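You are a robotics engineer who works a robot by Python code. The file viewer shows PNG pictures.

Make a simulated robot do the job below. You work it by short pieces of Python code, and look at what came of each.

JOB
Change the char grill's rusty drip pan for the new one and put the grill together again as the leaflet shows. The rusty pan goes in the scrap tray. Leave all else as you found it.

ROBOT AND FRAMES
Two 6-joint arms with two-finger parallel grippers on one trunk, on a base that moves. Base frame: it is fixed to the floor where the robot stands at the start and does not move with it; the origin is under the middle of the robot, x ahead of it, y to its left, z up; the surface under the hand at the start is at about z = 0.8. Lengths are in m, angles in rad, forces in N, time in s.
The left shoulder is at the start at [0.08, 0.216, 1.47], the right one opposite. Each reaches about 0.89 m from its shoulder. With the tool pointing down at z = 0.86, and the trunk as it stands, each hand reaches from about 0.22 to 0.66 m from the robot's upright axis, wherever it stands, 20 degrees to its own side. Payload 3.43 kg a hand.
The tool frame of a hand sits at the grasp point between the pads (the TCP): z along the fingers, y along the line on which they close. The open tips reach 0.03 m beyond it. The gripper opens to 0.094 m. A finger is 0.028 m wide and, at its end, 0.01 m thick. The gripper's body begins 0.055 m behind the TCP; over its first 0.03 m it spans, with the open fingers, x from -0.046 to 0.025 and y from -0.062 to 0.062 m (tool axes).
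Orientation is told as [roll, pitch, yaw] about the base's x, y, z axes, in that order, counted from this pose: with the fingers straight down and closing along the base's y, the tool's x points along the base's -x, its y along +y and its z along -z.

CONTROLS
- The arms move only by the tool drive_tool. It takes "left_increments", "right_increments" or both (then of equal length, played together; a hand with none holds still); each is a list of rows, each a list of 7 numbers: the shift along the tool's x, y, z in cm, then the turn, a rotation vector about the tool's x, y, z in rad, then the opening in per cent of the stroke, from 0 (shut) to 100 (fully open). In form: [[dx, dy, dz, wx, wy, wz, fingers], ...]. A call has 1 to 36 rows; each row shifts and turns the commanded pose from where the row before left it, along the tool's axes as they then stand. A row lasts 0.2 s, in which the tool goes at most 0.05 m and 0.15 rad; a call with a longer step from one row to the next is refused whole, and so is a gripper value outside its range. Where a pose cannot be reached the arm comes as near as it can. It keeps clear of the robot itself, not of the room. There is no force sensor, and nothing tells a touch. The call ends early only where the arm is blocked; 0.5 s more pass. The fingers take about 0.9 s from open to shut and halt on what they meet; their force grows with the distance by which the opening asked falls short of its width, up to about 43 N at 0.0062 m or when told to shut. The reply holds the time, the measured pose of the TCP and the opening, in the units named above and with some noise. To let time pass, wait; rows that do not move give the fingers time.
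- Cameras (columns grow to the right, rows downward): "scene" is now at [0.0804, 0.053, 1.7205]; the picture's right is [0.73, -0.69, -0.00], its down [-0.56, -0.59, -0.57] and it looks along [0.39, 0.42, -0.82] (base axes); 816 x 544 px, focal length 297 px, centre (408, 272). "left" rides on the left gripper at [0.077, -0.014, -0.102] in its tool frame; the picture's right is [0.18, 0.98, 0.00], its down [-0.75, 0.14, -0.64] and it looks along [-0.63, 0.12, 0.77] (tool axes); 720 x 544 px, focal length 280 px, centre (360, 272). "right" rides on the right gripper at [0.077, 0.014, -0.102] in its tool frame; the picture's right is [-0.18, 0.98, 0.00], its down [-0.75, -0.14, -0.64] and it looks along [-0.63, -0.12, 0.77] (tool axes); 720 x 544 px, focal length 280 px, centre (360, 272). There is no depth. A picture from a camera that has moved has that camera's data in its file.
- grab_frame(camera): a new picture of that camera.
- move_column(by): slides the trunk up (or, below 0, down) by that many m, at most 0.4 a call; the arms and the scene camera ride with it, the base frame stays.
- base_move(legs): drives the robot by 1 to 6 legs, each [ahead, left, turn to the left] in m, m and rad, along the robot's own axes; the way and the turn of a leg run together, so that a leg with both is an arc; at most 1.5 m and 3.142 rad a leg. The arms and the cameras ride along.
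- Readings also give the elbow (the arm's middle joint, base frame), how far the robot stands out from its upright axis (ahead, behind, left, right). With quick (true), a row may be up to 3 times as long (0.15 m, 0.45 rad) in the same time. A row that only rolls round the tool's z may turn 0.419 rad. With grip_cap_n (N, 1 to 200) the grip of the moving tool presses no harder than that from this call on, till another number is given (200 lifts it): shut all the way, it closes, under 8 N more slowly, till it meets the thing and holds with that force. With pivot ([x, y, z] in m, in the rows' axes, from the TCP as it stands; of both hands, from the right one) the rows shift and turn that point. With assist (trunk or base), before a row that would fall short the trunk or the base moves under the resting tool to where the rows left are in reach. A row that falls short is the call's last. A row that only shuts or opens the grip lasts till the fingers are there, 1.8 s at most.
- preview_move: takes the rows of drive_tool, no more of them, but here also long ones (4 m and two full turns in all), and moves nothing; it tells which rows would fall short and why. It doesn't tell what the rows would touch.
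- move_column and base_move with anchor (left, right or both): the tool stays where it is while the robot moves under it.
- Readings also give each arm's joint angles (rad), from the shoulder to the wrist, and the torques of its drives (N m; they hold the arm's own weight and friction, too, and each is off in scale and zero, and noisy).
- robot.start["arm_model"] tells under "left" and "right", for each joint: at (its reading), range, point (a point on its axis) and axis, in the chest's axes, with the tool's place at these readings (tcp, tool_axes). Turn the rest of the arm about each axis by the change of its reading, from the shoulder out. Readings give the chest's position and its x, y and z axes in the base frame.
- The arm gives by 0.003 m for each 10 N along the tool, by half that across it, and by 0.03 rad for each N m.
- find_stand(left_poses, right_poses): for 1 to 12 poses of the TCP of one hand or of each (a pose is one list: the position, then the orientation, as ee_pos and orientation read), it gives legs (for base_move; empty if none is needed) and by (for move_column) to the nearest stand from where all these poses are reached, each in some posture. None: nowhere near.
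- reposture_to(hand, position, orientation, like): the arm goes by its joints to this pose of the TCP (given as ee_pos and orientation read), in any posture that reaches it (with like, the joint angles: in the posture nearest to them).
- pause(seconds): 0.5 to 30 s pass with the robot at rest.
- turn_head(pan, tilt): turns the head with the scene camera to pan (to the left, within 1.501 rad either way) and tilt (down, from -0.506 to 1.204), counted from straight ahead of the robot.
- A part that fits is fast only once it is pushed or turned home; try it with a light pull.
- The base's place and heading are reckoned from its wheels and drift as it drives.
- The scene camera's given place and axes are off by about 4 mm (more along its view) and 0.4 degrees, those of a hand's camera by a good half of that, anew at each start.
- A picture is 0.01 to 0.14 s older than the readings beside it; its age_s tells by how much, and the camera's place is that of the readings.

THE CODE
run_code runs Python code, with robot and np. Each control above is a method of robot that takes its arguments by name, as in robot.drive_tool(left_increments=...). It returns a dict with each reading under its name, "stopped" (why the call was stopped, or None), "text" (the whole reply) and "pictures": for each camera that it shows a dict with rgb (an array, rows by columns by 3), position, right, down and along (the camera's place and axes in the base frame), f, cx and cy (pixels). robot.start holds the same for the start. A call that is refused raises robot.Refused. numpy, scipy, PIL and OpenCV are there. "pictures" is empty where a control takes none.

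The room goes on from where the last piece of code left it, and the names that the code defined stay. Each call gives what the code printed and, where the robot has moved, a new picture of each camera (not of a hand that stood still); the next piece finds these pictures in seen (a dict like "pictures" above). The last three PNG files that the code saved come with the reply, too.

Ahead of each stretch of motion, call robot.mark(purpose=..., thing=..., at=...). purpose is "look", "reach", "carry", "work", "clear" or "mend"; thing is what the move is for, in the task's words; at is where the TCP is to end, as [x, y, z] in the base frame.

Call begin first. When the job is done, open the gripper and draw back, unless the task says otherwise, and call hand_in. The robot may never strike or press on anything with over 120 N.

Request:
begin()

```text
The code runs in /workdir/runs/start0.
time_s: 0.0
left_ee_pos: [0.3072, 0.4517, 1.0054]
left_orientation: [0.001, -0.002, 0.002]
left_width: 0.094
left_joint angles: [0.806, -0.037, 0.0, 2.051, 0.002, -2.011, -0.805]
left_joint torques: [0.3, 4.2, -1.16, 6.19, -0.03, -0.12, 0.06]
left_elbow: [0.0978, 0.2331, 1.1055]
right_ee_pos: [0.46, 0.0274, 0.9408]
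right_orientation: [0.001, -0.001, 0.0]
right_width: 0.0941
right_joint angles: [-0.567, 0.265, 0.0, 1.471, 0.0, -1.737, 0.567]
right_joint torques: [-0.03, 11.16, 0.46, 8.3, 0.06, 0.17, -0.04]
right_elbow: [0.1894, -0.148, 1.1322]
trunk travel left (down, up): [-0.801, 0.039]
robot x, y, heading: [0.0021, -0.001, -0.003]
stands out: [0.512, 0.332, 0.514, 0.312]
chest position: [0.0011, 0.0007, 1.4699]
chest axes: [[1.0, 0.0, -0.0002], [0.0, 1.0, -0.0001], [0.0002, 0.0001, 1.0]]
head pan, tilt: [0.813, 0.96]
at 0 s; pictures: scene, right, left
```

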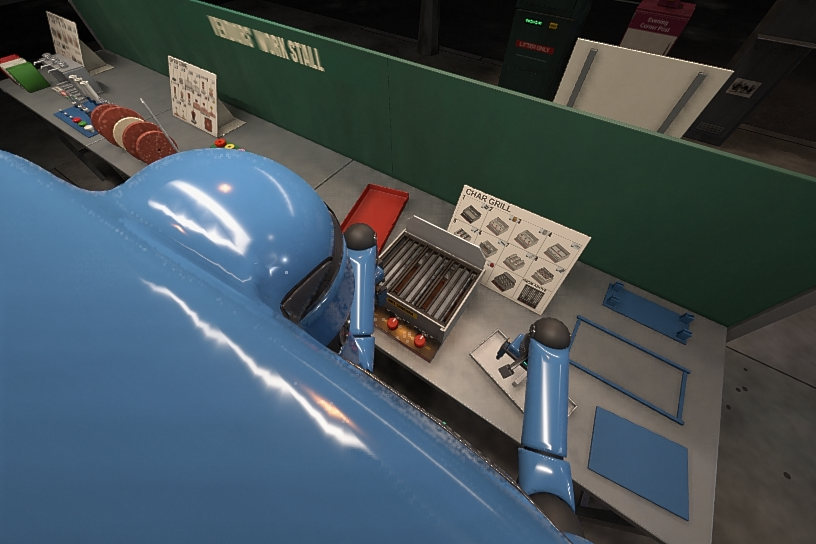

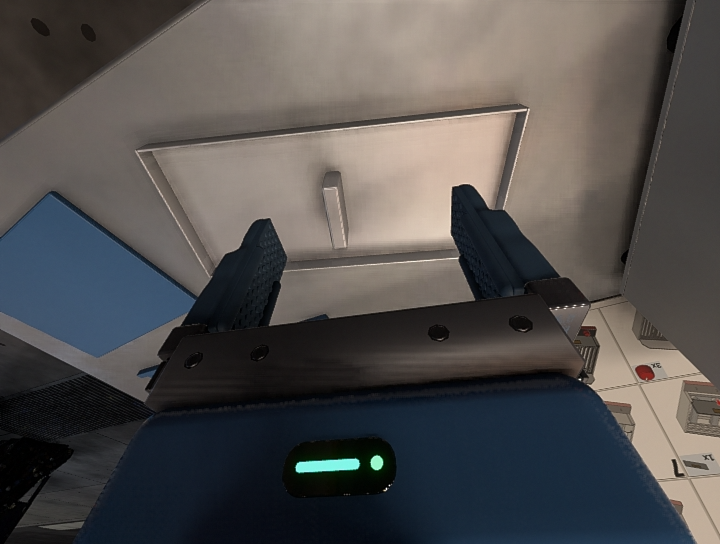

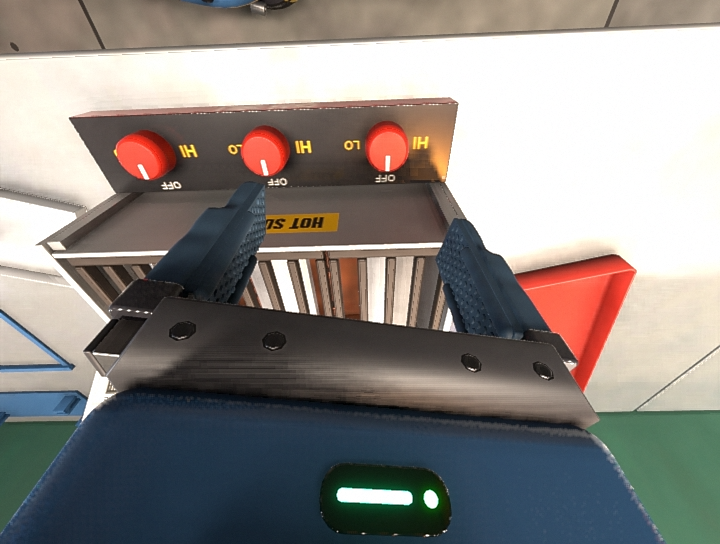

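```python
from PIL import Image
import cv2, os, json
print(robot.start.keys())
print(robot.start['text'])
print(robot.start['arm_model'])
P=robot.start['pictures']
for k,v in P.items():
    print(k,{a:b for a,b in v.items() if a!='rgb'})
def crop(pic,box,s,name):
    im=Image.fromarray(pic['rgb']).crop(box)
    im=im.resize((int(im.width*s),int(im.height*s)),Image.LANCZOS); im.save(name)
crop(P['scene'],(440,175,600,325),7,'a.png')
crop(P['scene'],(330,170,520,380),5,'b.png')
print(os.getcwd(), os.listdir('.'))
```

```text
dict_keys(['stopped', 'text', 'time_s', 'left_ee_pos', 'left_orientation', 'left_width', 'left_joint angles', 'left_joint torques', 'left_elbow', 'right_ee_pos', 'right_orientation', 'right_width', 'right_joint angles', 'right_joint torques', 'right_elbow', 'trunk travel left (down, up)', 'robot x, y, heading', 'stands out', 'chest position', 'chest axes', 'head pan, tilt', 'pictures', 'arm_model'])
time_s: 0.0
left_ee_pos: [0.3072, 0.4517, 1.0054]
left_orientation: [0.001, -0.002, 0.002]
left_width: 0.094
left_joint angles: [0.806, -0.037, 0.0, 2.051, 0.002, -2.011, -0.805]
left_joint torques: [0.3, 4.2, -1.16, 6.19, -0.03, -0.12, 0.06]
left_elbow: [0.0978, 0.2331, 1.1055]
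right_ee_pos: [0.46, 0.0274, 0.9408]
right_orientation: [0.001, -0.001, 0.0]
right_width: 0.0941
right_joint angles: [-0.567, 0.265, 0.0, 1.471, 0.0, -1.737, 0.567]
right_joint torques: [-0.03, 11.16, 0.46, 8.3, 0.06, 0.17, -0.04]
right_elbow: [0.1894, -0.148, 1.1322]
trunk travel left (down, up): [-0.801, 0.039]
robot x, y, heading: [0.0021, -0.001, -0.003]
stands out: [0.512, 0.332, 0.514, 0.312]
chest position: [0.0011, 0.0007, 1.4699]
chest axes: [[1.0, 0.0, -0.0002], [0.0, 1.0, -0.0001], [0.0002, 0.0001, 1.0]]
head pan, tilt: [0.813, 0.96]
{'left': {'at': [0.80564, -0.03613, 0.0, 2.05041, 0.0014, -2.0101, -0.8039], 'range': [[-1.8675, 1.8675], [-1.15192, 2.16421], [0.0, 0.0], [0.03491, 2.56563], [-2.86234, 2.86234], [-2.00713, 2.00713], [-3.00197, 3.00197]], 'point': [[0.0797, 0.2155, 0.1021], [0.0798, 0.2155, 0.0002], [0.077, 0.2127, -0.1084], [0.0964, 0.2328, -0.3633], [0.1709, 0.3104, -0.3531], [0.306, 0.4511, -0.2604], [0.3063, 0.4512, -0.3304]], 'axis': [[-0.0002, -0.0001, 1.0], [0.7212, -0.6927, 0.0001], [0.0, 0.0, 0.0], [0.7212, -0.6927, 0.0001], [-0.6256, -0.6514, -0.4293], [0.7209, -0.6931, 0.0012], [-0.004, -0.0023, 1.0]], 'slides': [False, False, False, False, False, False, False], 'tcp': [0.3068, 0.4516, -0.4654], 'tool_axes': [[-1.0, -0.0011, -0.004], [-0.0011, 1.0, 0.0023], [0.004, 0.0023, -1.0]]}, 'right': {'at': [-0.56653, 0.26494, 0.0, 1.47114, 0.0, -1.73625, 0.56653], 'range': [[-1.8675, 1.8675], [-1.15192, 2.16421], [0.0, 0.0], [0.03491, 2.56563], [-2.86234, 2.86234], [-2.00713, 2.00713], [-3.00197, 3.00197]], 'point': [[0.0797, -0.2158, 0.1021], [0.0798, -0.2158, 0.0002], [0.1038, -0.2005, -0.1047], [0.19, -0.1456, -0.3399], [0.2798, -0.0886, -0.3596], [0.4595, 0.0257, -0.324], [0.4595, 0.0257, -0.394]], 'axis': [[0.0002, 0.0001, -1.0], [0.5366,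 -0.8438, 0.0], [0.0, 0.0, 0.0], [0.5366, -0.8438, 0.0], [0.8323, 0.5293, 0.1648], [0.5366, -0.8438, 0.0001], [0.0002, 0.0, -1.0]], 'slides': [False, False, False, False, False, False, False], 'tcp': [0.4595, 0.0257, -0.529], 'tool_axes': [[-1.0, 0.0, -0.0002], [0.0, 1.0, 0.0], [0.0002, 0.0, -1.0]]}}
scene {'position': array([0.0804, 0.053 , 1.7205]), 'right': array([ 7.261e-01, -6.876e-01, -1.000e-04]), 'down': array([-0.5635, -0.5949, -0.5732]), 'along': array([ 0.3941,  0.4162, -0.8194]), 'f': 297.2, 'cx': 408.0, 'cy': 272.0, 'age_s': 0.097}
right {'position': array([0.3836, 0.04  , 1.0437]), 'right': array([ 1.835e-01,  9.830e-01, -6.000e-04]), 'down': array([ 0.753 , -0.1402,  0.6429]), 'along': array([ 0.6319, -0.1184, -0.7659]), 'f': 280.4, 'cx': 360.0, 'cy': 272.0, 'age_s': 0.079}
left {'position': array([0.2307, 0.4368, 1.105 ]), 'right': array([-0.1848,  0.9828,  0.0024]), 'down': array([0.7516, 0.1397, 0.6446]), 'along': array([ 0.6332,  0.121 , -0.7645]), 'f': 280.4, 'cx': 360.0, 'cy': 272.0, 'age_s': 0.091}
/workdir/runs/start0 ['now.json', '.link', '.new', 'a.png', '.mark', '.shown', 'printed.txt', 'pics', 'b.png']
at 0 s; pictures: a.png, b.png
```

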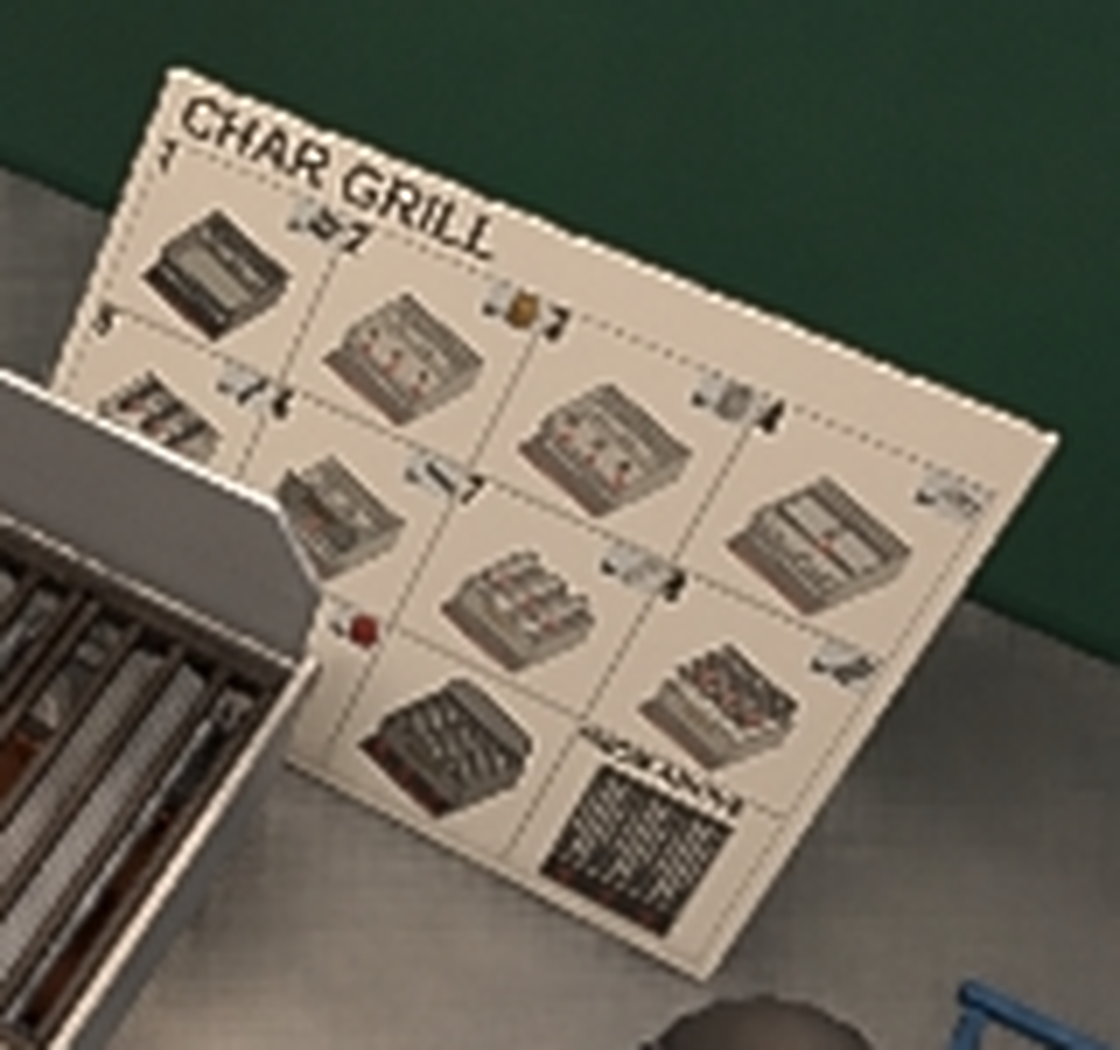

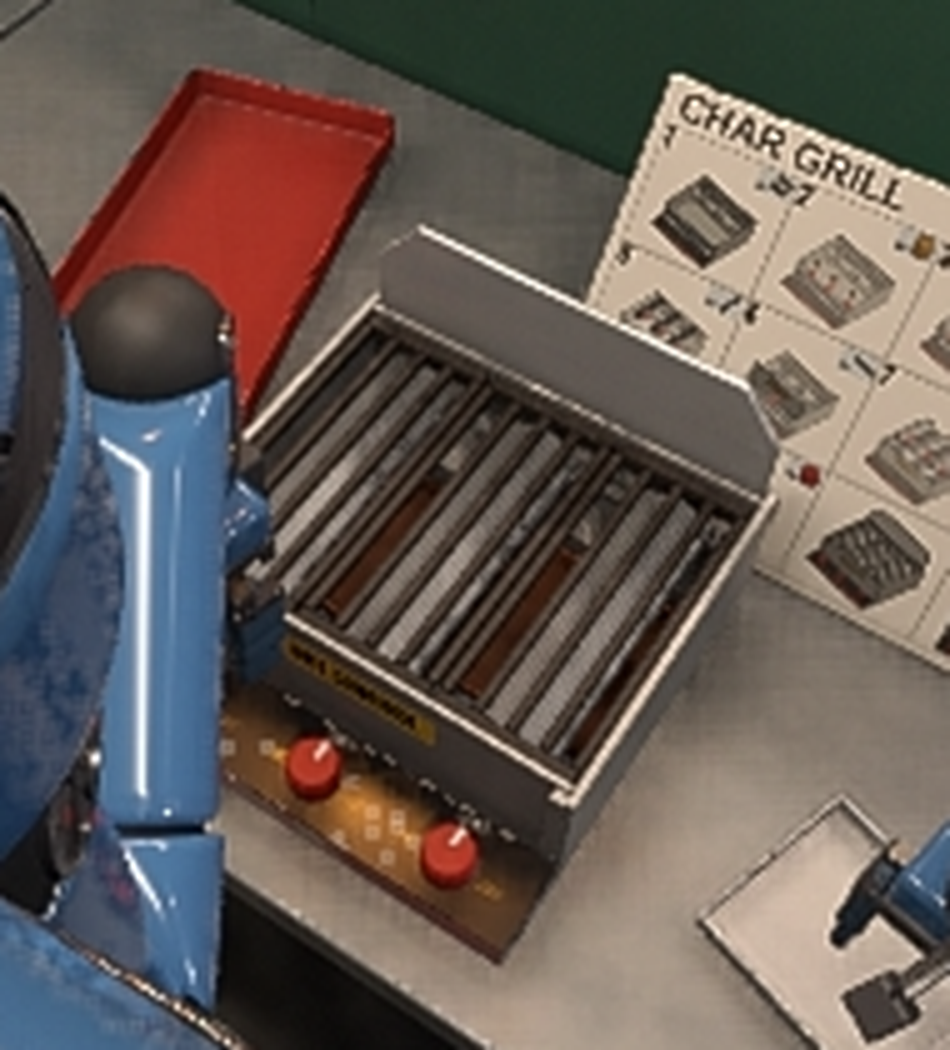

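```python
from scipy.spatial.transform import Rotation as Rot
def ray(p,u,v):
    d=np.array(p['along'])+np.array(p['right'])*(u-p['cx'])/p['f']+np.array(p['down'])*(v-p['cy'])/p['f']
    return np.array(p['position']),d/np.linalg.norm(d)
def onz(p,u,v,z):
    o,d=ray(p,u,v); return o+d*(z-o[2])/d[2]
def proj(p,X):
    X=np.asarray(X,float)-p['position']
    a=X@p['along']
    return np.stack([p['cx']+p['f']*(X@p['right'])/a,p['cy']+p['f']*(X@p['down'])/a],-1)
def tri(*obs):
    A=np.zeros((3,3));b=np.zeros(3);rs=[]
    for p,u,v in obs:
        o,d=ray(p,u,v);M=np.eye(3)-np.outer(d,d);A+=M;b+=M@o;rs.append((o,M))
    X=np.linalg.solve(A,b)
    return X,[round(float(np.linalg.norm(M@(X-o))),4) for o,M in rs]
def ortho(p,z,x0,x1,y0,y1,res,name=None,grid=0.05):
    # picture: up=+x, left=+y
    xs=np.arange(x1,x0,-res);ys=np.arange(y1,y0,-res)
    Y,X=np.meshgrid(ys,xs)
    W=np.stack([X,Y,np.full_like(X,z)],-1)
    uv=proj(p,W).astype(np.float32)
    im=cv2.remap(np.ascontiguousarray(p['rgb']),uv[...,0]-0.5,uv[...,1]-0.5,cv2.INTER_CUBIC)
    im[((W-p['position'])@p['along'])<0]=0
    if grid:
        ov=im.copy()
        for x in np.arange(np.ceil(x0/grid)*grid,x1,grid):
            r=int(round((x1-x)/res));cv2.line(ov,(0,r),(im.shape[1],r),(0,255,255),1)
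        for y in np.arange(np.ceil(y0/grid)*grid,y1,grid):
            c=int(round((y1-y)/res));cv2.line(ov,(c,0),(c,im.shape[0]),(0,255,255),1)
        im=cv2.addWeighted(ov,0.3,im,0.7,0)
        for x in np.arange(np.ceil(x0/grid)*grid,x1,grid):
            r=int(round((x1-x)/res));cv2.putText(im,'%.2f'%x,(0,r-2),0,0.4,(255,255,0),1)
        for y in np.arange(np.ceil(y0/grid)*grid,y1,grid):
            c=int(round((y1-y)/res));cv2.putText(im,'%.2f'%y,(c+2,10),0,0.4,(255,255,0),1)
    if name: Image.fromarray(im).save(name)
    return im
S0=P['scene'];R0=P['right'];L0=P['left']
ortho(S0,0.8,0.1,1.0,-0.6,1.0,0.0012,'a.png',0.1)
print('new pan corners')
print(tri((S0,470,354.5),(R0,528,106)))
print(onz(S0,470,354.5,0.81),onz(R0,528,106,0.81))
print(onz(S0,498,330,0.81),onz(R0,136,151,0.81))
print('grill panel corner', tri((S0,430,362),(L0,69,117)))
print('knob', tri((S0,419.5,340.5),(L0,140,156)), tri((S0,392.5,323),(L0,264,153)))
print('grill top corner',tri((S0,444,331),(L0,38,244)))
```

```text
new pan corners
(array([0.44395772, 0.15358845, 0.80777119]), [0.0006, 0.0006])
[0.44249491 0.15313588 0.81      ] [0.44392874 0.15280038 0.81      ]
[0.57315942 0.14282762 0.81      ] [ 0.41953855 -0.14895424  0.81      ]
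grill panel corner (array([0.32350399, 0.21530727, 0.85009984]), [0.0001, 0.0001])
knob (array([0.33837685, 0.27741308, 0.87268155]), [0.0024, 0.0024]) (array([0.31752251, 0.37555962, 0.87312793]), [0.0024, 0.0024])
grill top corner (array([0.38795976, 0.23194328, 0.93863377]), [0.0025, 0.0025])
at 0 s; pictures: a.png
```

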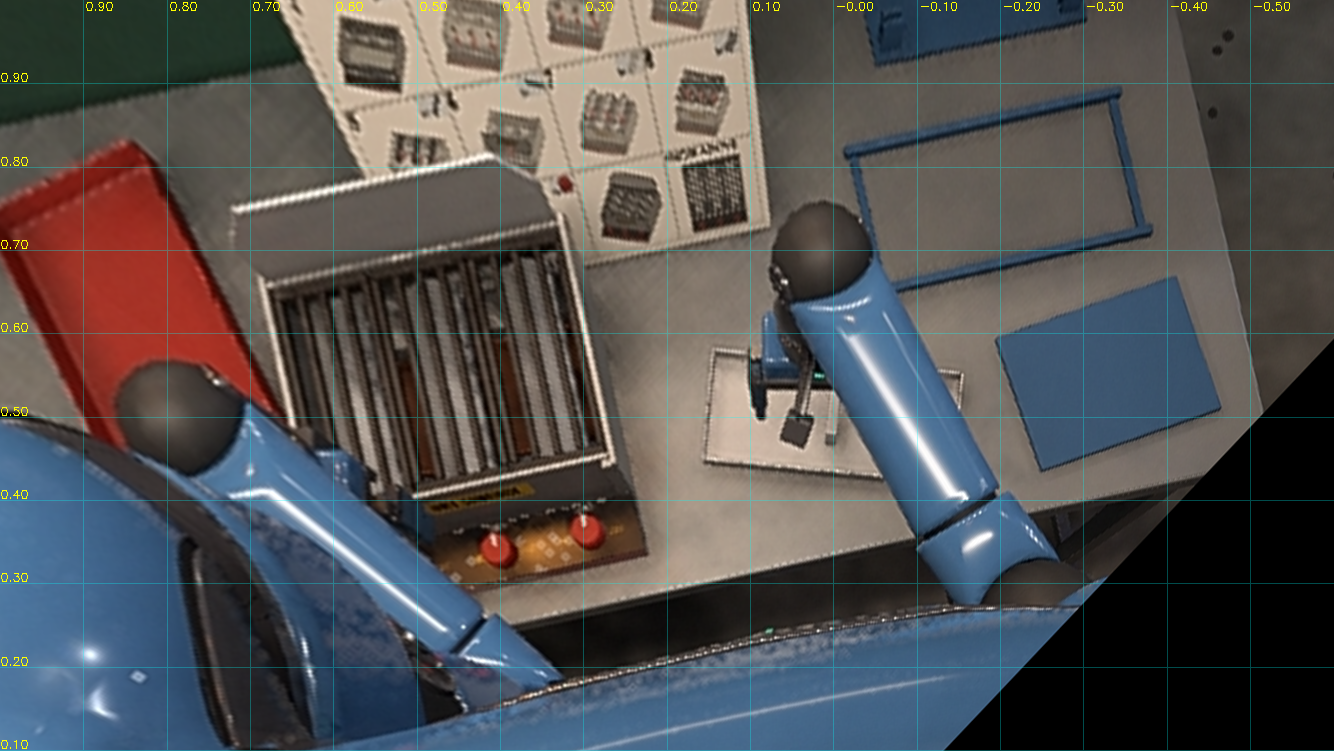

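```python
crop(S0,(560,270,720,440),6,'a.png')
print('knob icon',tri((S0,491.7,264.8),(R0,644,372)))
br=onz(S0,541,315,0.8); b2=onz(S0,482,284,0.8); print(br,b2)
im=Image.fromarray(R0['rgb']).crop((560,280,720,544)).rotate(180); im.resize((640,1056),Image.LANCZOS).save('b.png')
for n,uv in dict(mat1=(596,406),mat2=(688,448),mat3=(689,520),mat4=(588,467),fr1=(578,316),fr2=(690,371),fr3=(684,424),rk1=(602,305),rk2=(686,344),rk3=(693,322),rk4=(614,283),tray1=(369,184),tray2=(409,193)).items():
    print(n,onz(S0,*uv,0.805).round(3))
```

```text
knob icon (array([0.72472507, 0.3012289 , 0.87420952]), [0.0012, 0.0012])
[0.73071094 0.07586997 0.8       ] [0.68360834 0.29441226 0.8       ]
mat1 [ 0.589 -0.191  0.805]
mat2 [ 0.668 -0.408  0.805]
mat3 [ 0.511 -0.462  0.805]
mat4 [ 0.436 -0.246  0.805]
fr1 [ 0.815 -0.013  0.805]
fr2 [ 0.892 -0.341  0.805]
fr3 [ 0.722 -0.38   0.805]
rk1 [ 0.915 -0.049  0.805]
rk2 [ 0.975 -0.302  0.805]
rk3 [ 1.076 -0.29   0.805]
rk4 [ 1.035 -0.037  0.805]
tray1 [0.737 1.015 0.805]
tray2 [0.83  0.838 0.805]
at 0 s; pictures: a.png, b.png
```

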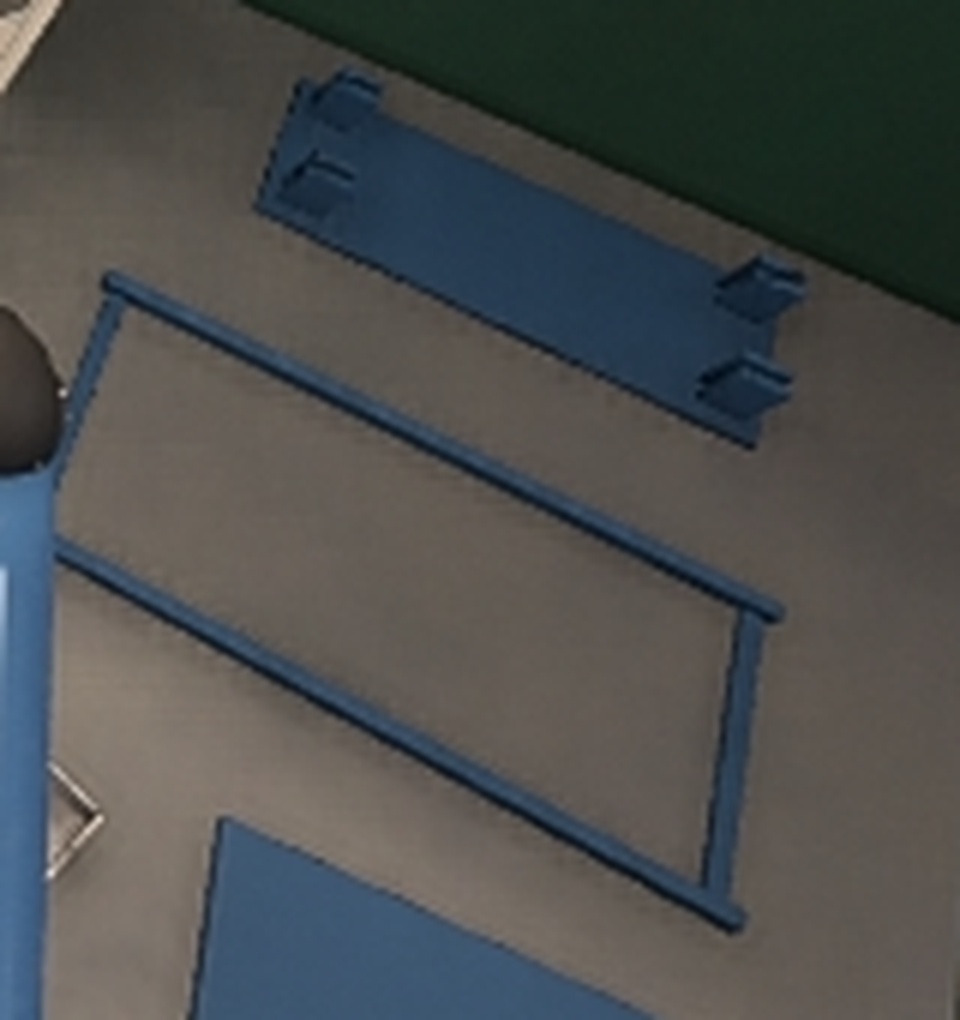

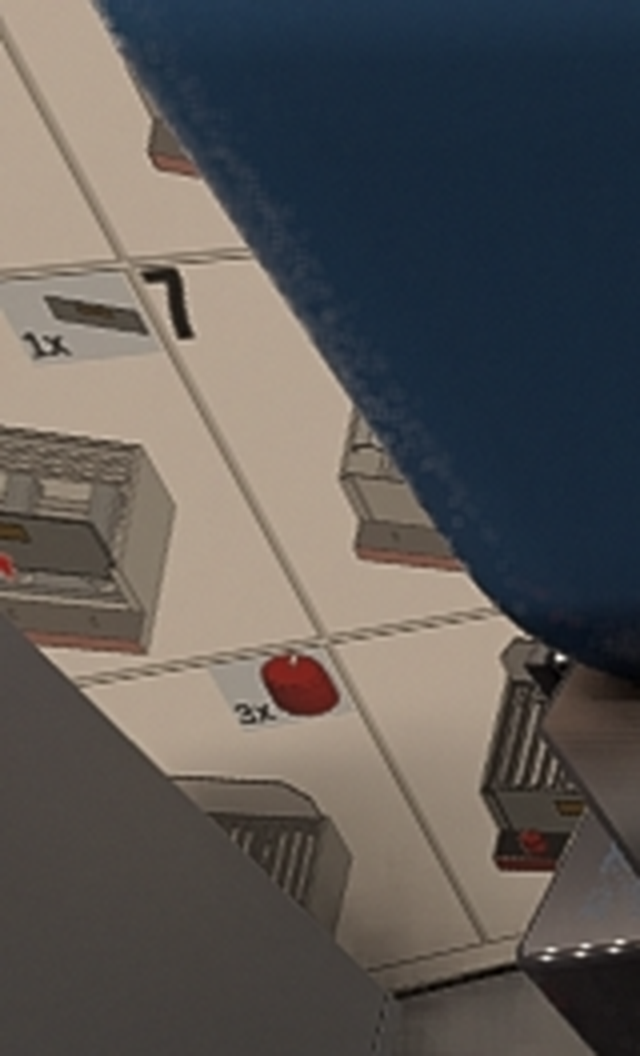

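```python
np.set_printoptions(precision=4,suppress=True,linewidth=160)
TH=np.radians(12.2)
def Rz(t): return Rot.from_euler('z',t).as_matrix()
def T(X): return np.asarray(X,float)@Rz(TH)      # base->table
def B(X): return np.asarray(X,float)@Rz(TH).T    # table->base
def picT(p):
    q=dict(p)
    for k in('position','right','down','along'): q[k]=T(p[k])
    return q
s0,r0,l0=picT(S0),picT(R0),picT(L0)
print('panel FR',tri((s0,430,362),(l0,69,117)))
print('panel FL',onz(l0,458,100,0.85))
print('top FR',tri((s0,444,331),(l0,38,244)))
for n,uv in dict(BR=(484.5,270),BL=(405,229.5),FR=(444,331)).items(): print(n,onz(s0,*uv,0.939))
def ona(p,u,v,a):
    o,d=ray(p,u,v); return o+d*(a-o[0])/d[0]
def onb(p,u,v,b):
    o,d=ray(p,u,v); return o+d*(b-o[1])/d[1]
a_b=onz(s0,484.5,270,0.939)[0]
print('splash',ona(s0,414,216,a_b),ona(s0,479.5,247.5,a_b))
for uv in[(140,156),(264,153),(387,148)]: print('knob',onz(l0,*uv,0.873))
print('table edge',onz(l0,0,56,0.8),onz(l0,715,27,0.8),onz(s0,400,363,0.8),onz(s0,640,524,0.8))
def onplane(p,u,v,X0,n):
    o,d=ray(p,u,v); return o+d*((X0-o)@n)/(d@n)
LX0=T(br); Ln=np.array([-np.cos(np.radians(29)),0,np.sin(np.radians(29))])
for uv in [(465,185),(591,237),(541,315)]: print('leaf',onplane(s0,*uv,LX0,Ln))
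for n,uv in dict(mat1=(596,406),mat2=(688,448),mat3=(689,520),mat4=(588,467),fr1=(578,316),fr2=(690,371),fr3=(684,424),rk1=(602,305),rk2=(686,344),rk3=(693,322),rk4=(610,283),tray1=(369,184),tray2=(409,193)).items():
    print(n,onz(s0,*uv,0.805).round(3))
ortho(s0,0.8,0.25,1.1,-0.7,1.0,0.0012,'a.png',0.1)
# arm model
AM=robot.start['arm_model']
def fk(hand,q):
    m=AM[hand];pts=[np.array(p,float) for p in m['point']];ax=[np.array(a,float) for a in m['axis']]
    R=np.eye(3);t=np.zeros(3);out=[]
    for i in range(7):
        out.append(R@pts[i]+t)
        if np.linalg.norm(ax[i])<0.5: continue
        Ri=Rot.from_rotvec(ax[i]/np.linalg.norm(ax[i])*(q[i]-m['at'][i])).as_matrix()
        t=R@(pts[i]-Ri@pts[i])+t;R=R@Ri
    return R@np.array(m['tcp'])+t,R@np.array(m['tool_axes']).T,out
print(fk('right',robot.start['right_joint angles']))
```

```text
panel FR (array([0.3617, 0.1421, 0.8501]), [0.0001, 0.0001])
panel FL [0.3585 0.4546 0.85  ]
top FR (array([0.4282, 0.1447, 0.9386]), [0.0025, 0.0025])
BR [0.6867 0.1442 0.939 ]
BL [0.6877 0.4566 0.939 ]
FR [0.4308 0.1451 0.939 ]
splash [0.6867 0.4191 1.0266] [0.6867 0.1812 1.027 ]
knob [0.3868 0.2006 0.873 ]
knob [0.3872 0.3004 0.873 ]
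knob [0.3861 0.3982 0.873 ]
table edge [0.3229 0.0689 0.8   ] [0.3203 0.6705 0.8   ] [0.3219 0.2237 0.8   ] [ 0.3296 -0.4679  0.8   ]
leaf [0.8761 0.338  1.0631]
leaf [ 0.8763 -0.0791  1.0636]
leaf [ 0.7302 -0.0803  0.8   ]
mat1 [ 0.536 -0.311  0.805]
mat2 [ 0.567 -0.54   0.805]
mat3 [ 0.402 -0.56   0.805]
mat4 [ 0.374 -0.333  0.805]
fr1 [ 0.794 -0.185  0.805]
fr2 [ 0.8   -0.521  0.805]
fr3 [ 0.626 -0.524  0.805]
rk1 [ 0.884 -0.242  0.805]
rk2 [ 0.89  -0.501  0.805]
rk3 [ 0.99  -0.511  0.805]
rk4 [ 0.996 -0.243  0.805]
tray1 [0.934 0.836 0.805]
tray2 [0.989 0.644 0.805]
(array([ 0.4593,  0.0258, -0.529 ]), array([[-1.    , -0.    , -0.0005],
       [ 0.    ,  1.    , -0.0004],
       [ 0.0005, -0.0004, -1.    ]]), [array([ 0.0797, -0.2158,  0.1021]), array([ 0.0798, -0.2158,  0.0002]), array([ 0.1038, -0.2005, -0.1047]), array([ 0.19  , -0.1455, -0.3399]), array([ 0.2798, -0.0885, -0.3596]), array([ 0.4594,  0.0259, -0.324 ]), array([ 0.4594,  0.0259, -0.394 ])])
at 0 s; pictures: a.png
```

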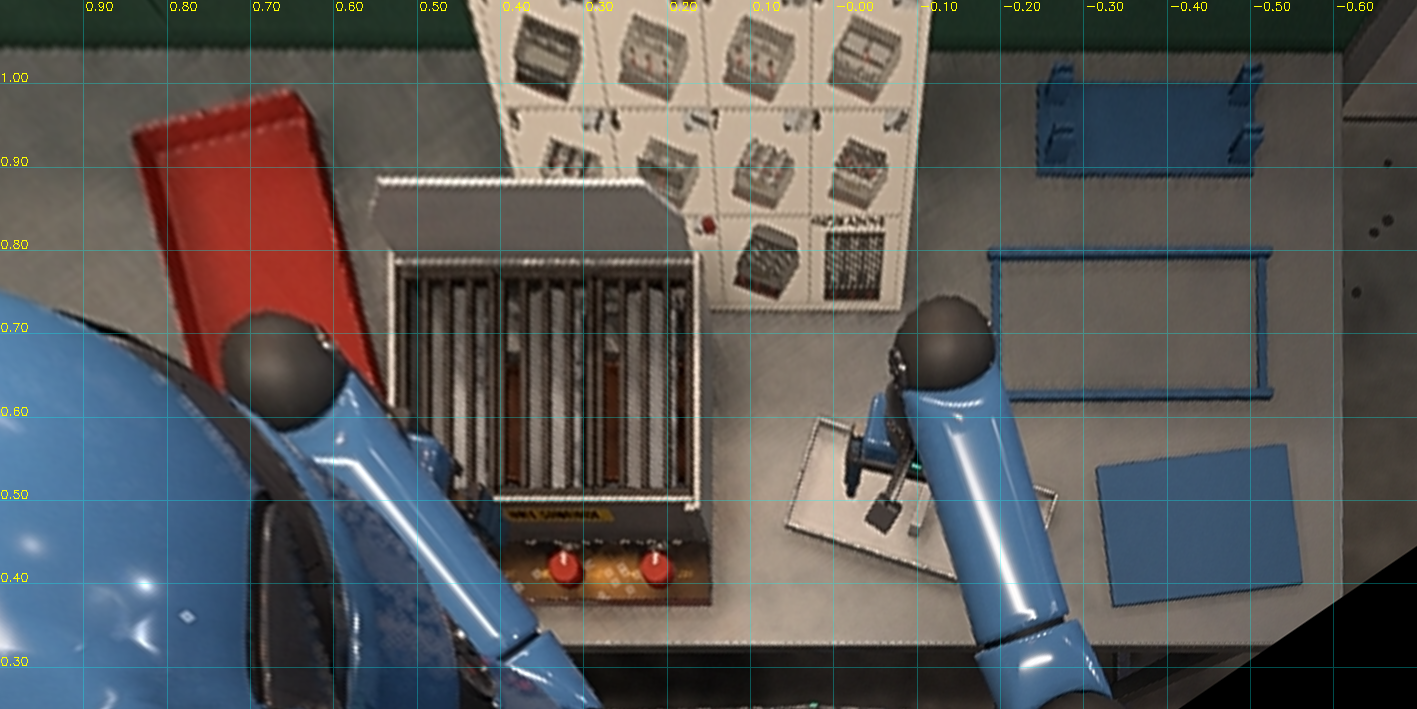

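```python
from scipy.spatial.transform import Slerp
from scipy.optimize import least_squares
R_DOWN=np.diag([-1.,1,-1])
def ori2R(o): return Rot.from_euler('xyz',o).as_matrix()@R_DOWN
def R2ori(R): return Rot.from_matrix(R@R_DOWN.T).as_euler('xyz')
def RT(yaw=0,pitch=0,roll=0):
    # tool orientation in bench frame; pitch>0: fingers lean toward hand's forward; degrees
    return Rz(np.radians(yaw))@Rot.from_euler('y',-np.radians(pitch)).as_matrix()@Rot.from_euler('x',np.radians(roll)).as_matrix()@R_DOWN
last=robot.start
def meas(h,r=None):
    r=r or last
    return T(r[h+'_ee_pos']),Rz(TH).T@ori2R(r[h+'_orientation'])
CMD={h:[*meas(h),100.] for h in('left','right')}
def camrel(h,p,r):
    t=np.array(r[h+'_ee_pos']);R=ori2R(r[h+'_orientation'])
    return [R.T@(p['position']-t)]+[R.T@p[k] for k in('right','down','along')]
CAM={'left':camrel('left',L0,robot.start),'right':camrel('right',R0,robot.start)}
print(CAM)
def vcam(h,t,R):
    c=CAM[h];return dict(position=t+R@c[0],right=R@c[1],down=R@c[2],along=R@c[3],f=280.4,cx=360.,cy=272.)
def ik(h,t,R,chest=None,q0=None):
    # t,R in bench frame; chest=(a,b,z,heading in bench frame)
    if chest is None:
        cp=T(last['chest position']);Rc=Rz(TH).T@np.array(last['chest axes']).T
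    else: cp=np.array(chest[:3]);Rc=Rz(chest[3])
    tt=Rc.T@(np.array(t)-cp);RR=Rc.T@R
    q0=np.array(last[h+'_joint angles'] if q0 is None else q0);idx=[0,1,3,4,5,6]
    rg=np.array(AM[h]['range'])[idx]
    def f(x):
        q=np.zeros(7);q[idx]=x;p,Rm,_=fk(h,q)
        return np.r_[p-tt,0.3*Rot.from_matrix(Rm@RR.T).as_rotvec()]
    s=least_squares(f,np.clip(q0[idx],rg[:,0]+1e-3,rg[:,1]-1e-3),bounds=(rg[:,0],rg[:,1]))
    q=np.zeros(7);q[idx]=s.x
    pts=[Rc@p+cp for p in fk(h,q)[2]]
    return q,float(np.linalg.norm(s.fun)),pts
LBR=np.array([0.7302,-0.0803,0.8]);LU=np.array([0.146,0,0.2635]);LB=np.array([0,0.418,0])
def viewtest(t,R):
    c=vcam('right',np.array(t),R);im=R0['rgb'].copy()
    for i in range(5):
        p=proj(c,[LBR+LB*i/4,LBR+LB*i/4+LU]);cv2.line(im,tuple(map(int,p[0])),tuple(map(int,p[1])),(0,255,0),1)
    for j in(0,.3,.6,.9,1):
        p=proj(c,[LBR+LU*j,LBR+LB+LU*j]);cv2.line(im,tuple(map(int,p[0])),tuple(map(int,p[1])),(0,255,0),1)
    p=proj(c,[[.687,.143,.8],[.687,.143,.99],[.687,.181,1.027],[.687,.42,1.027]]).astype(np.int32);cv2.polylines(im,[p],False,(255,0,0),2)
    print(c['position'],ik('right',t,R)[:2])
    return im
ims=[viewtest([.72,.07,1.08],RT(0,35)),viewtest([.75,.08,1.06],RT(5,45)),viewtest([.77,.09,1.06],RT(15,25)),viewtest([.75,.07,1.05],RT(10,30))]
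Image.fromarray(np.vstack([np.hstack(ims[:2]),np.hstack(ims[2:])])).save('a.png')
print(onz(l0,240,8,0.2),onz(l0,275,12,0.05))
```

```text
{'left': [array([ 0.0763, -0.0146, -0.0998]), array([ 0.1828,  0.9832, -0.0018]), array([-0.7532,  0.1388, -0.643 ]), array([-0.6319,  0.119 ,  0.7659])], 'right': [array([ 0.0763,  0.0127, -0.103 ]), array([-0.1835,  0.983 ,  0.0018]), array([-0.7536, -0.1396, -0.6423]), array([-0.6311, -0.1192,  0.7664])]}
[0.5984 0.0827 1.1206] (array([-0.6946,  1.0243,  0.    ,  0.4563, -0.3321, -0.9522,  0.6021]), 2.4406387430259564e-11)
[0.6226 0.0816 1.0789] (array([-0.6869,  1.0758,  0.    ,  0.2174, -0.487 , -0.5917,  0.6918]), 0.011280360972168052)
[0.6579 0.0731 1.1211] (array([-0.6358,  1.1495,  0.    ,  0.2175, -0.0826, -0.8541,  0.1952]), 0.0598534429893048)
[0.632  0.0621 1.101 ] (array([-0.6375,  1.1159,  0.    ,  0.2174, -0.1666, -0.7896,  0.3307]), 0.031220312401997942)
[0.2607 0.0997 0.2   ] [0.2618 0.1476 0.05  ]
at 0 s; pictures: a.png
```

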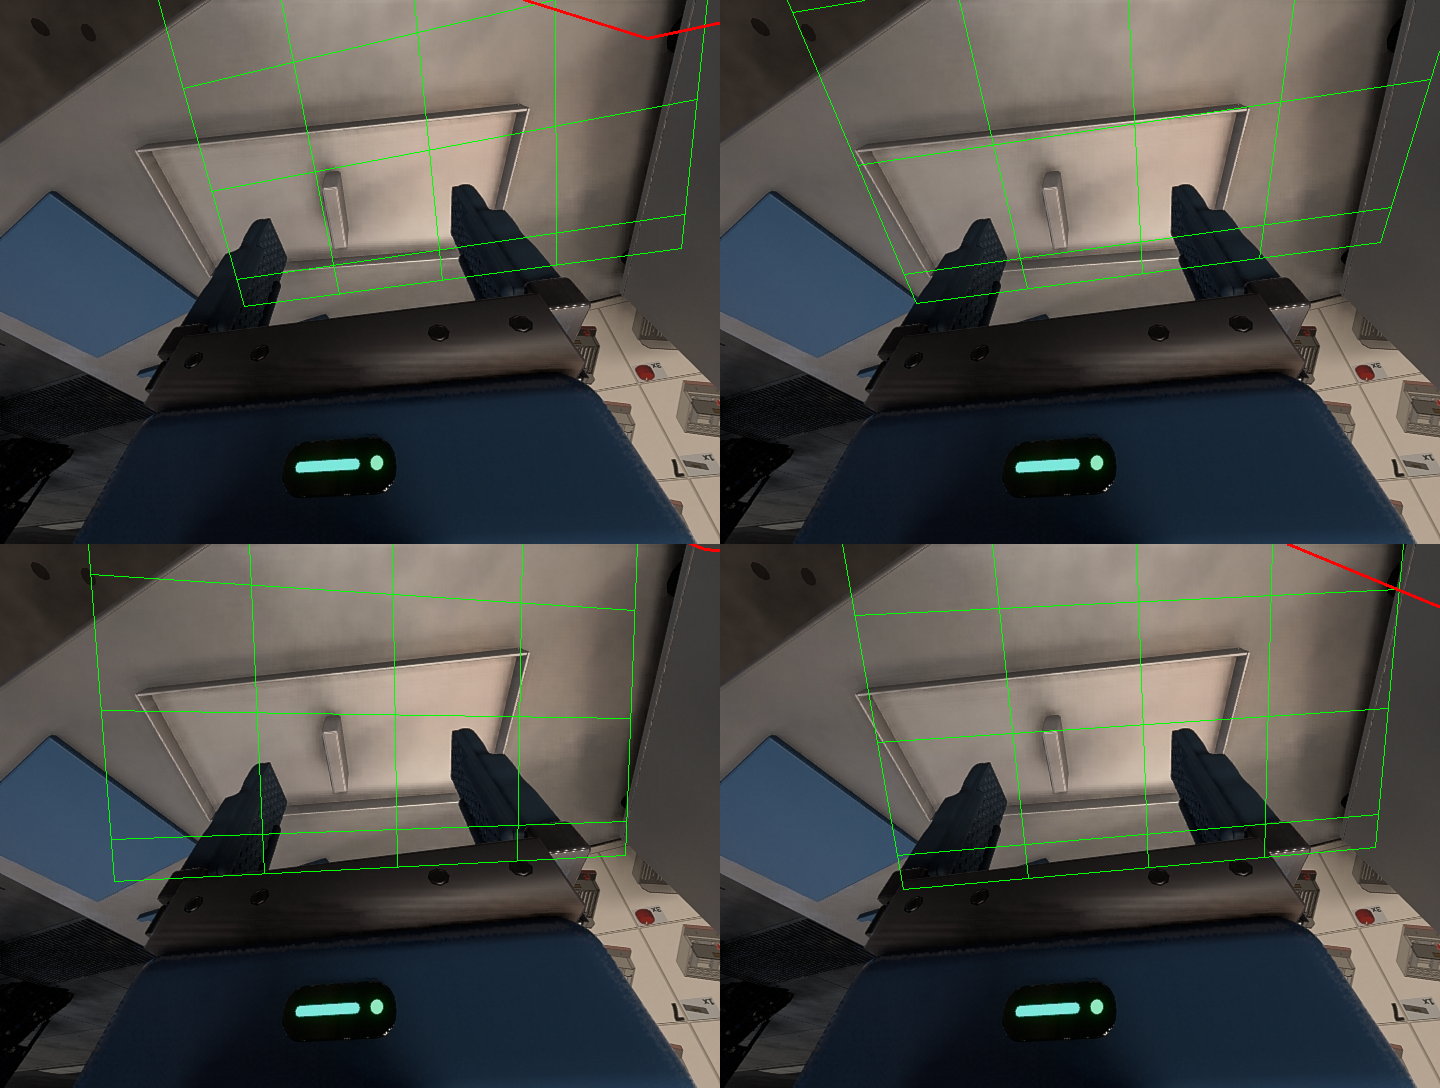

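```python
def rows_for(h,wps,vmax=0.04,wmax=0.12,ease=True,cmd=None):
    # wps: list of (pos,R or None,opening or None[,vmax]); straight pieces, eased at both ends
    t,R,g=cmd or CMD[h]; segs=[]
    for w in wps:
        t2=np.array(w[0],float) if w[0] is not None else t;R2=w[1] if len(w)>1 and w[1] is not None else R
        g2=w[2] if len(w)>2 and w[2] is not None else g;v=w[3] if len(w)>3 else vmax
        n=max(np.linalg.norm(t2-t)/v,Rot.from_matrix(R.T@R2).magnitude()/wmax,1e-6)
        segs.append((t,R,g,t2,R2,g2,n));t,R,g=t2,R2,g2
    rows=[];t,R,g=cmd or CMD[h];poses=[]
    for k,(a,Ra,ga,b,Rb,gb,n) in enumerate(segs):
        e0=ease and k==0 and n>1.5;e1=ease and k==len(segs)-1 and n>1.5
        N=int(np.ceil(n+0.5*e0+0.5*e1-1e-9));N=max(N,1);w=np.ones(N)
        if e0:w[0]=.5
        if e1:w[-1]=.5
        s=np.cumsum(w)/w.sum();rv=Rot.from_matrix(Ra.T@Rb).as_rotvec()
        for u in s:
            tn=a+(b-a)*u;Rn=Ra@Rot.from_rotvec(rv*u).as_matrix();gn=ga+(gb-ga)*u
            rows.append([*(100*R.T@(tn-t)),*Rot.from_matrix(R.T@Rn).as_rotvec(),float(np.clip(gn,0,100))]);t,R,g=tn,Rn,gn;poses.append((t,R))
    return [[float(x) for x in r] for r in rows],[t,R,g],poses
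def report(h):
    t,R=meas(h);c=CMD[h]
    print(h,'at',t,'err mm',((t-c[0])*1000).round(1),'rot err deg',np.degrees(Rot.from_matrix(R@c[1].T).as_rotvec()).round(2),'w',last[h+'_width'],'chest',T(last['chest position']),'t',last['time_s'])
def go(h,wps,cap=None,**k):
    global last
    rows,end,_=rows_for(h,wps,**k)
    for i in range(0,len(rows),36):
        kw={h+'_increments':rows[i:i+36]}
        if cap: kw['grip_cap_n']=cap
        last=robot.drive_tool(**kw)
        if last['stopped']:
            print('STOPPED',last['text']);CMD[h]=[*meas(h),end[2]];return False
    CMD[h]=end;report(h);return True
def prev(h,wps,**k):
    rows,end,_=rows_for(h,wps,**k)
    r=robot.preview_move(**{h+'_increments':rows[:36]});print(len(rows),r['text'])
def grab(c):
    r=robot.grab_frame(camera=c);return picT(r['pictures'][c])
def mark(p,thing,at): robot.mark(purpose=p,thing=thing,at=[float(x) for x in B(at)])
ims=[viewtest([.68,.05,1.03],RT(10,20)),viewtest([.73,.07,1.07],RT(10,42))]
Image.fromarray(np.hstack(ims)).save('a.png')
prev('right',[([.68,.05,1.03],RT(10,20)),([.73,.07,1.07],RT(10,42))])
```

```text
[0.5725 0.0439 1.1007] (array([-0.6435,  1.0221,  0.    ,  0.3792, -0.0991, -1.065 ,  0.2894]), 1.568183785936157e-08)
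[0.6041 0.0607 1.0955] (array([-0.6664,  0.9137,  0.    ,  0.5981, -0.2558, -0.8149,  0.3873]), 2.949222611835345e-10)
12 every row is in reach
at 0 s; pictures: scene, a.png
```

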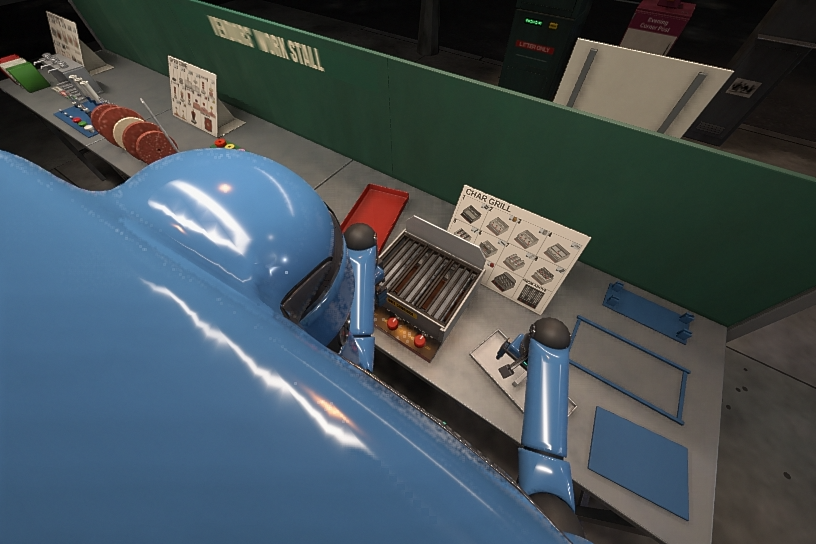

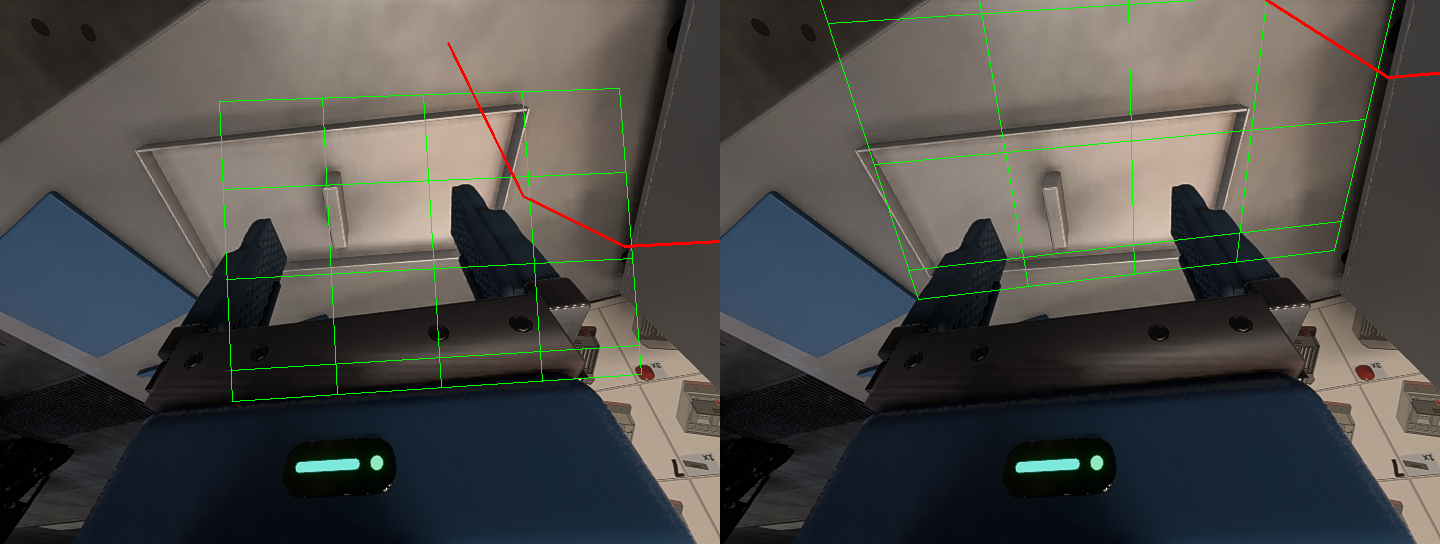

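```python
def leafrect(p,name,res=0.0003,u=(0,1),v=(0,1)):
    W=0.418;H=0.301
    us=np.arange(u[0],u[1],res/W);vs=np.arange(v[0],v[1],res/H)
    U,V=np.meshgrid(us,vs)
    X=LBR+LB*(1-U[...,None])+LU*(1-V[...,None])
    uv=proj(p,X).astype(np.float32)
    im=cv2.remap(np.ascontiguousarray(p['rgb']),uv[...,0]-.5,uv[...,1]-.5,cv2.INTER_LANCZOS4)
    Image.fromarray(im).save(name);return im
print(ik('right',[.70,.04,.99],RT(10,30))[:2])
mark('look','leaflet',[.73,.07,1.07])
go('right',[([.70,.04,.99],RT(10,30))])
V1=grab('right')
go('right',[([.735,.07,1.07],RT(10,44))])
V2=grab('right')
leafrect(V1,'a.png');leafrect(V2,'b.png')
```

```text
(array([-0.6283,  1.0128,  0.    ,  0.2174, -0.1799, -0.7228,  0.3447]), 0.0038134558292113874)
right at [0.6928 0.034  0.9877] err mm [-7.2 -6.  -2.3] rot err deg [ 0.1   0.92 -0.8 ] w 0.0941 chest [0.0013 0.0005 1.4702] t 2.2
right at [0.7276 0.0666 1.0671] err mm [-7.4 -3.4 -2.9] rot err deg [ 0.    0.98 -0.67] w 0.0941 chest [0.0016 0.0007 1.4694] t 3.4
at 3 s; pictures: scene, right, a.png, b.png
```

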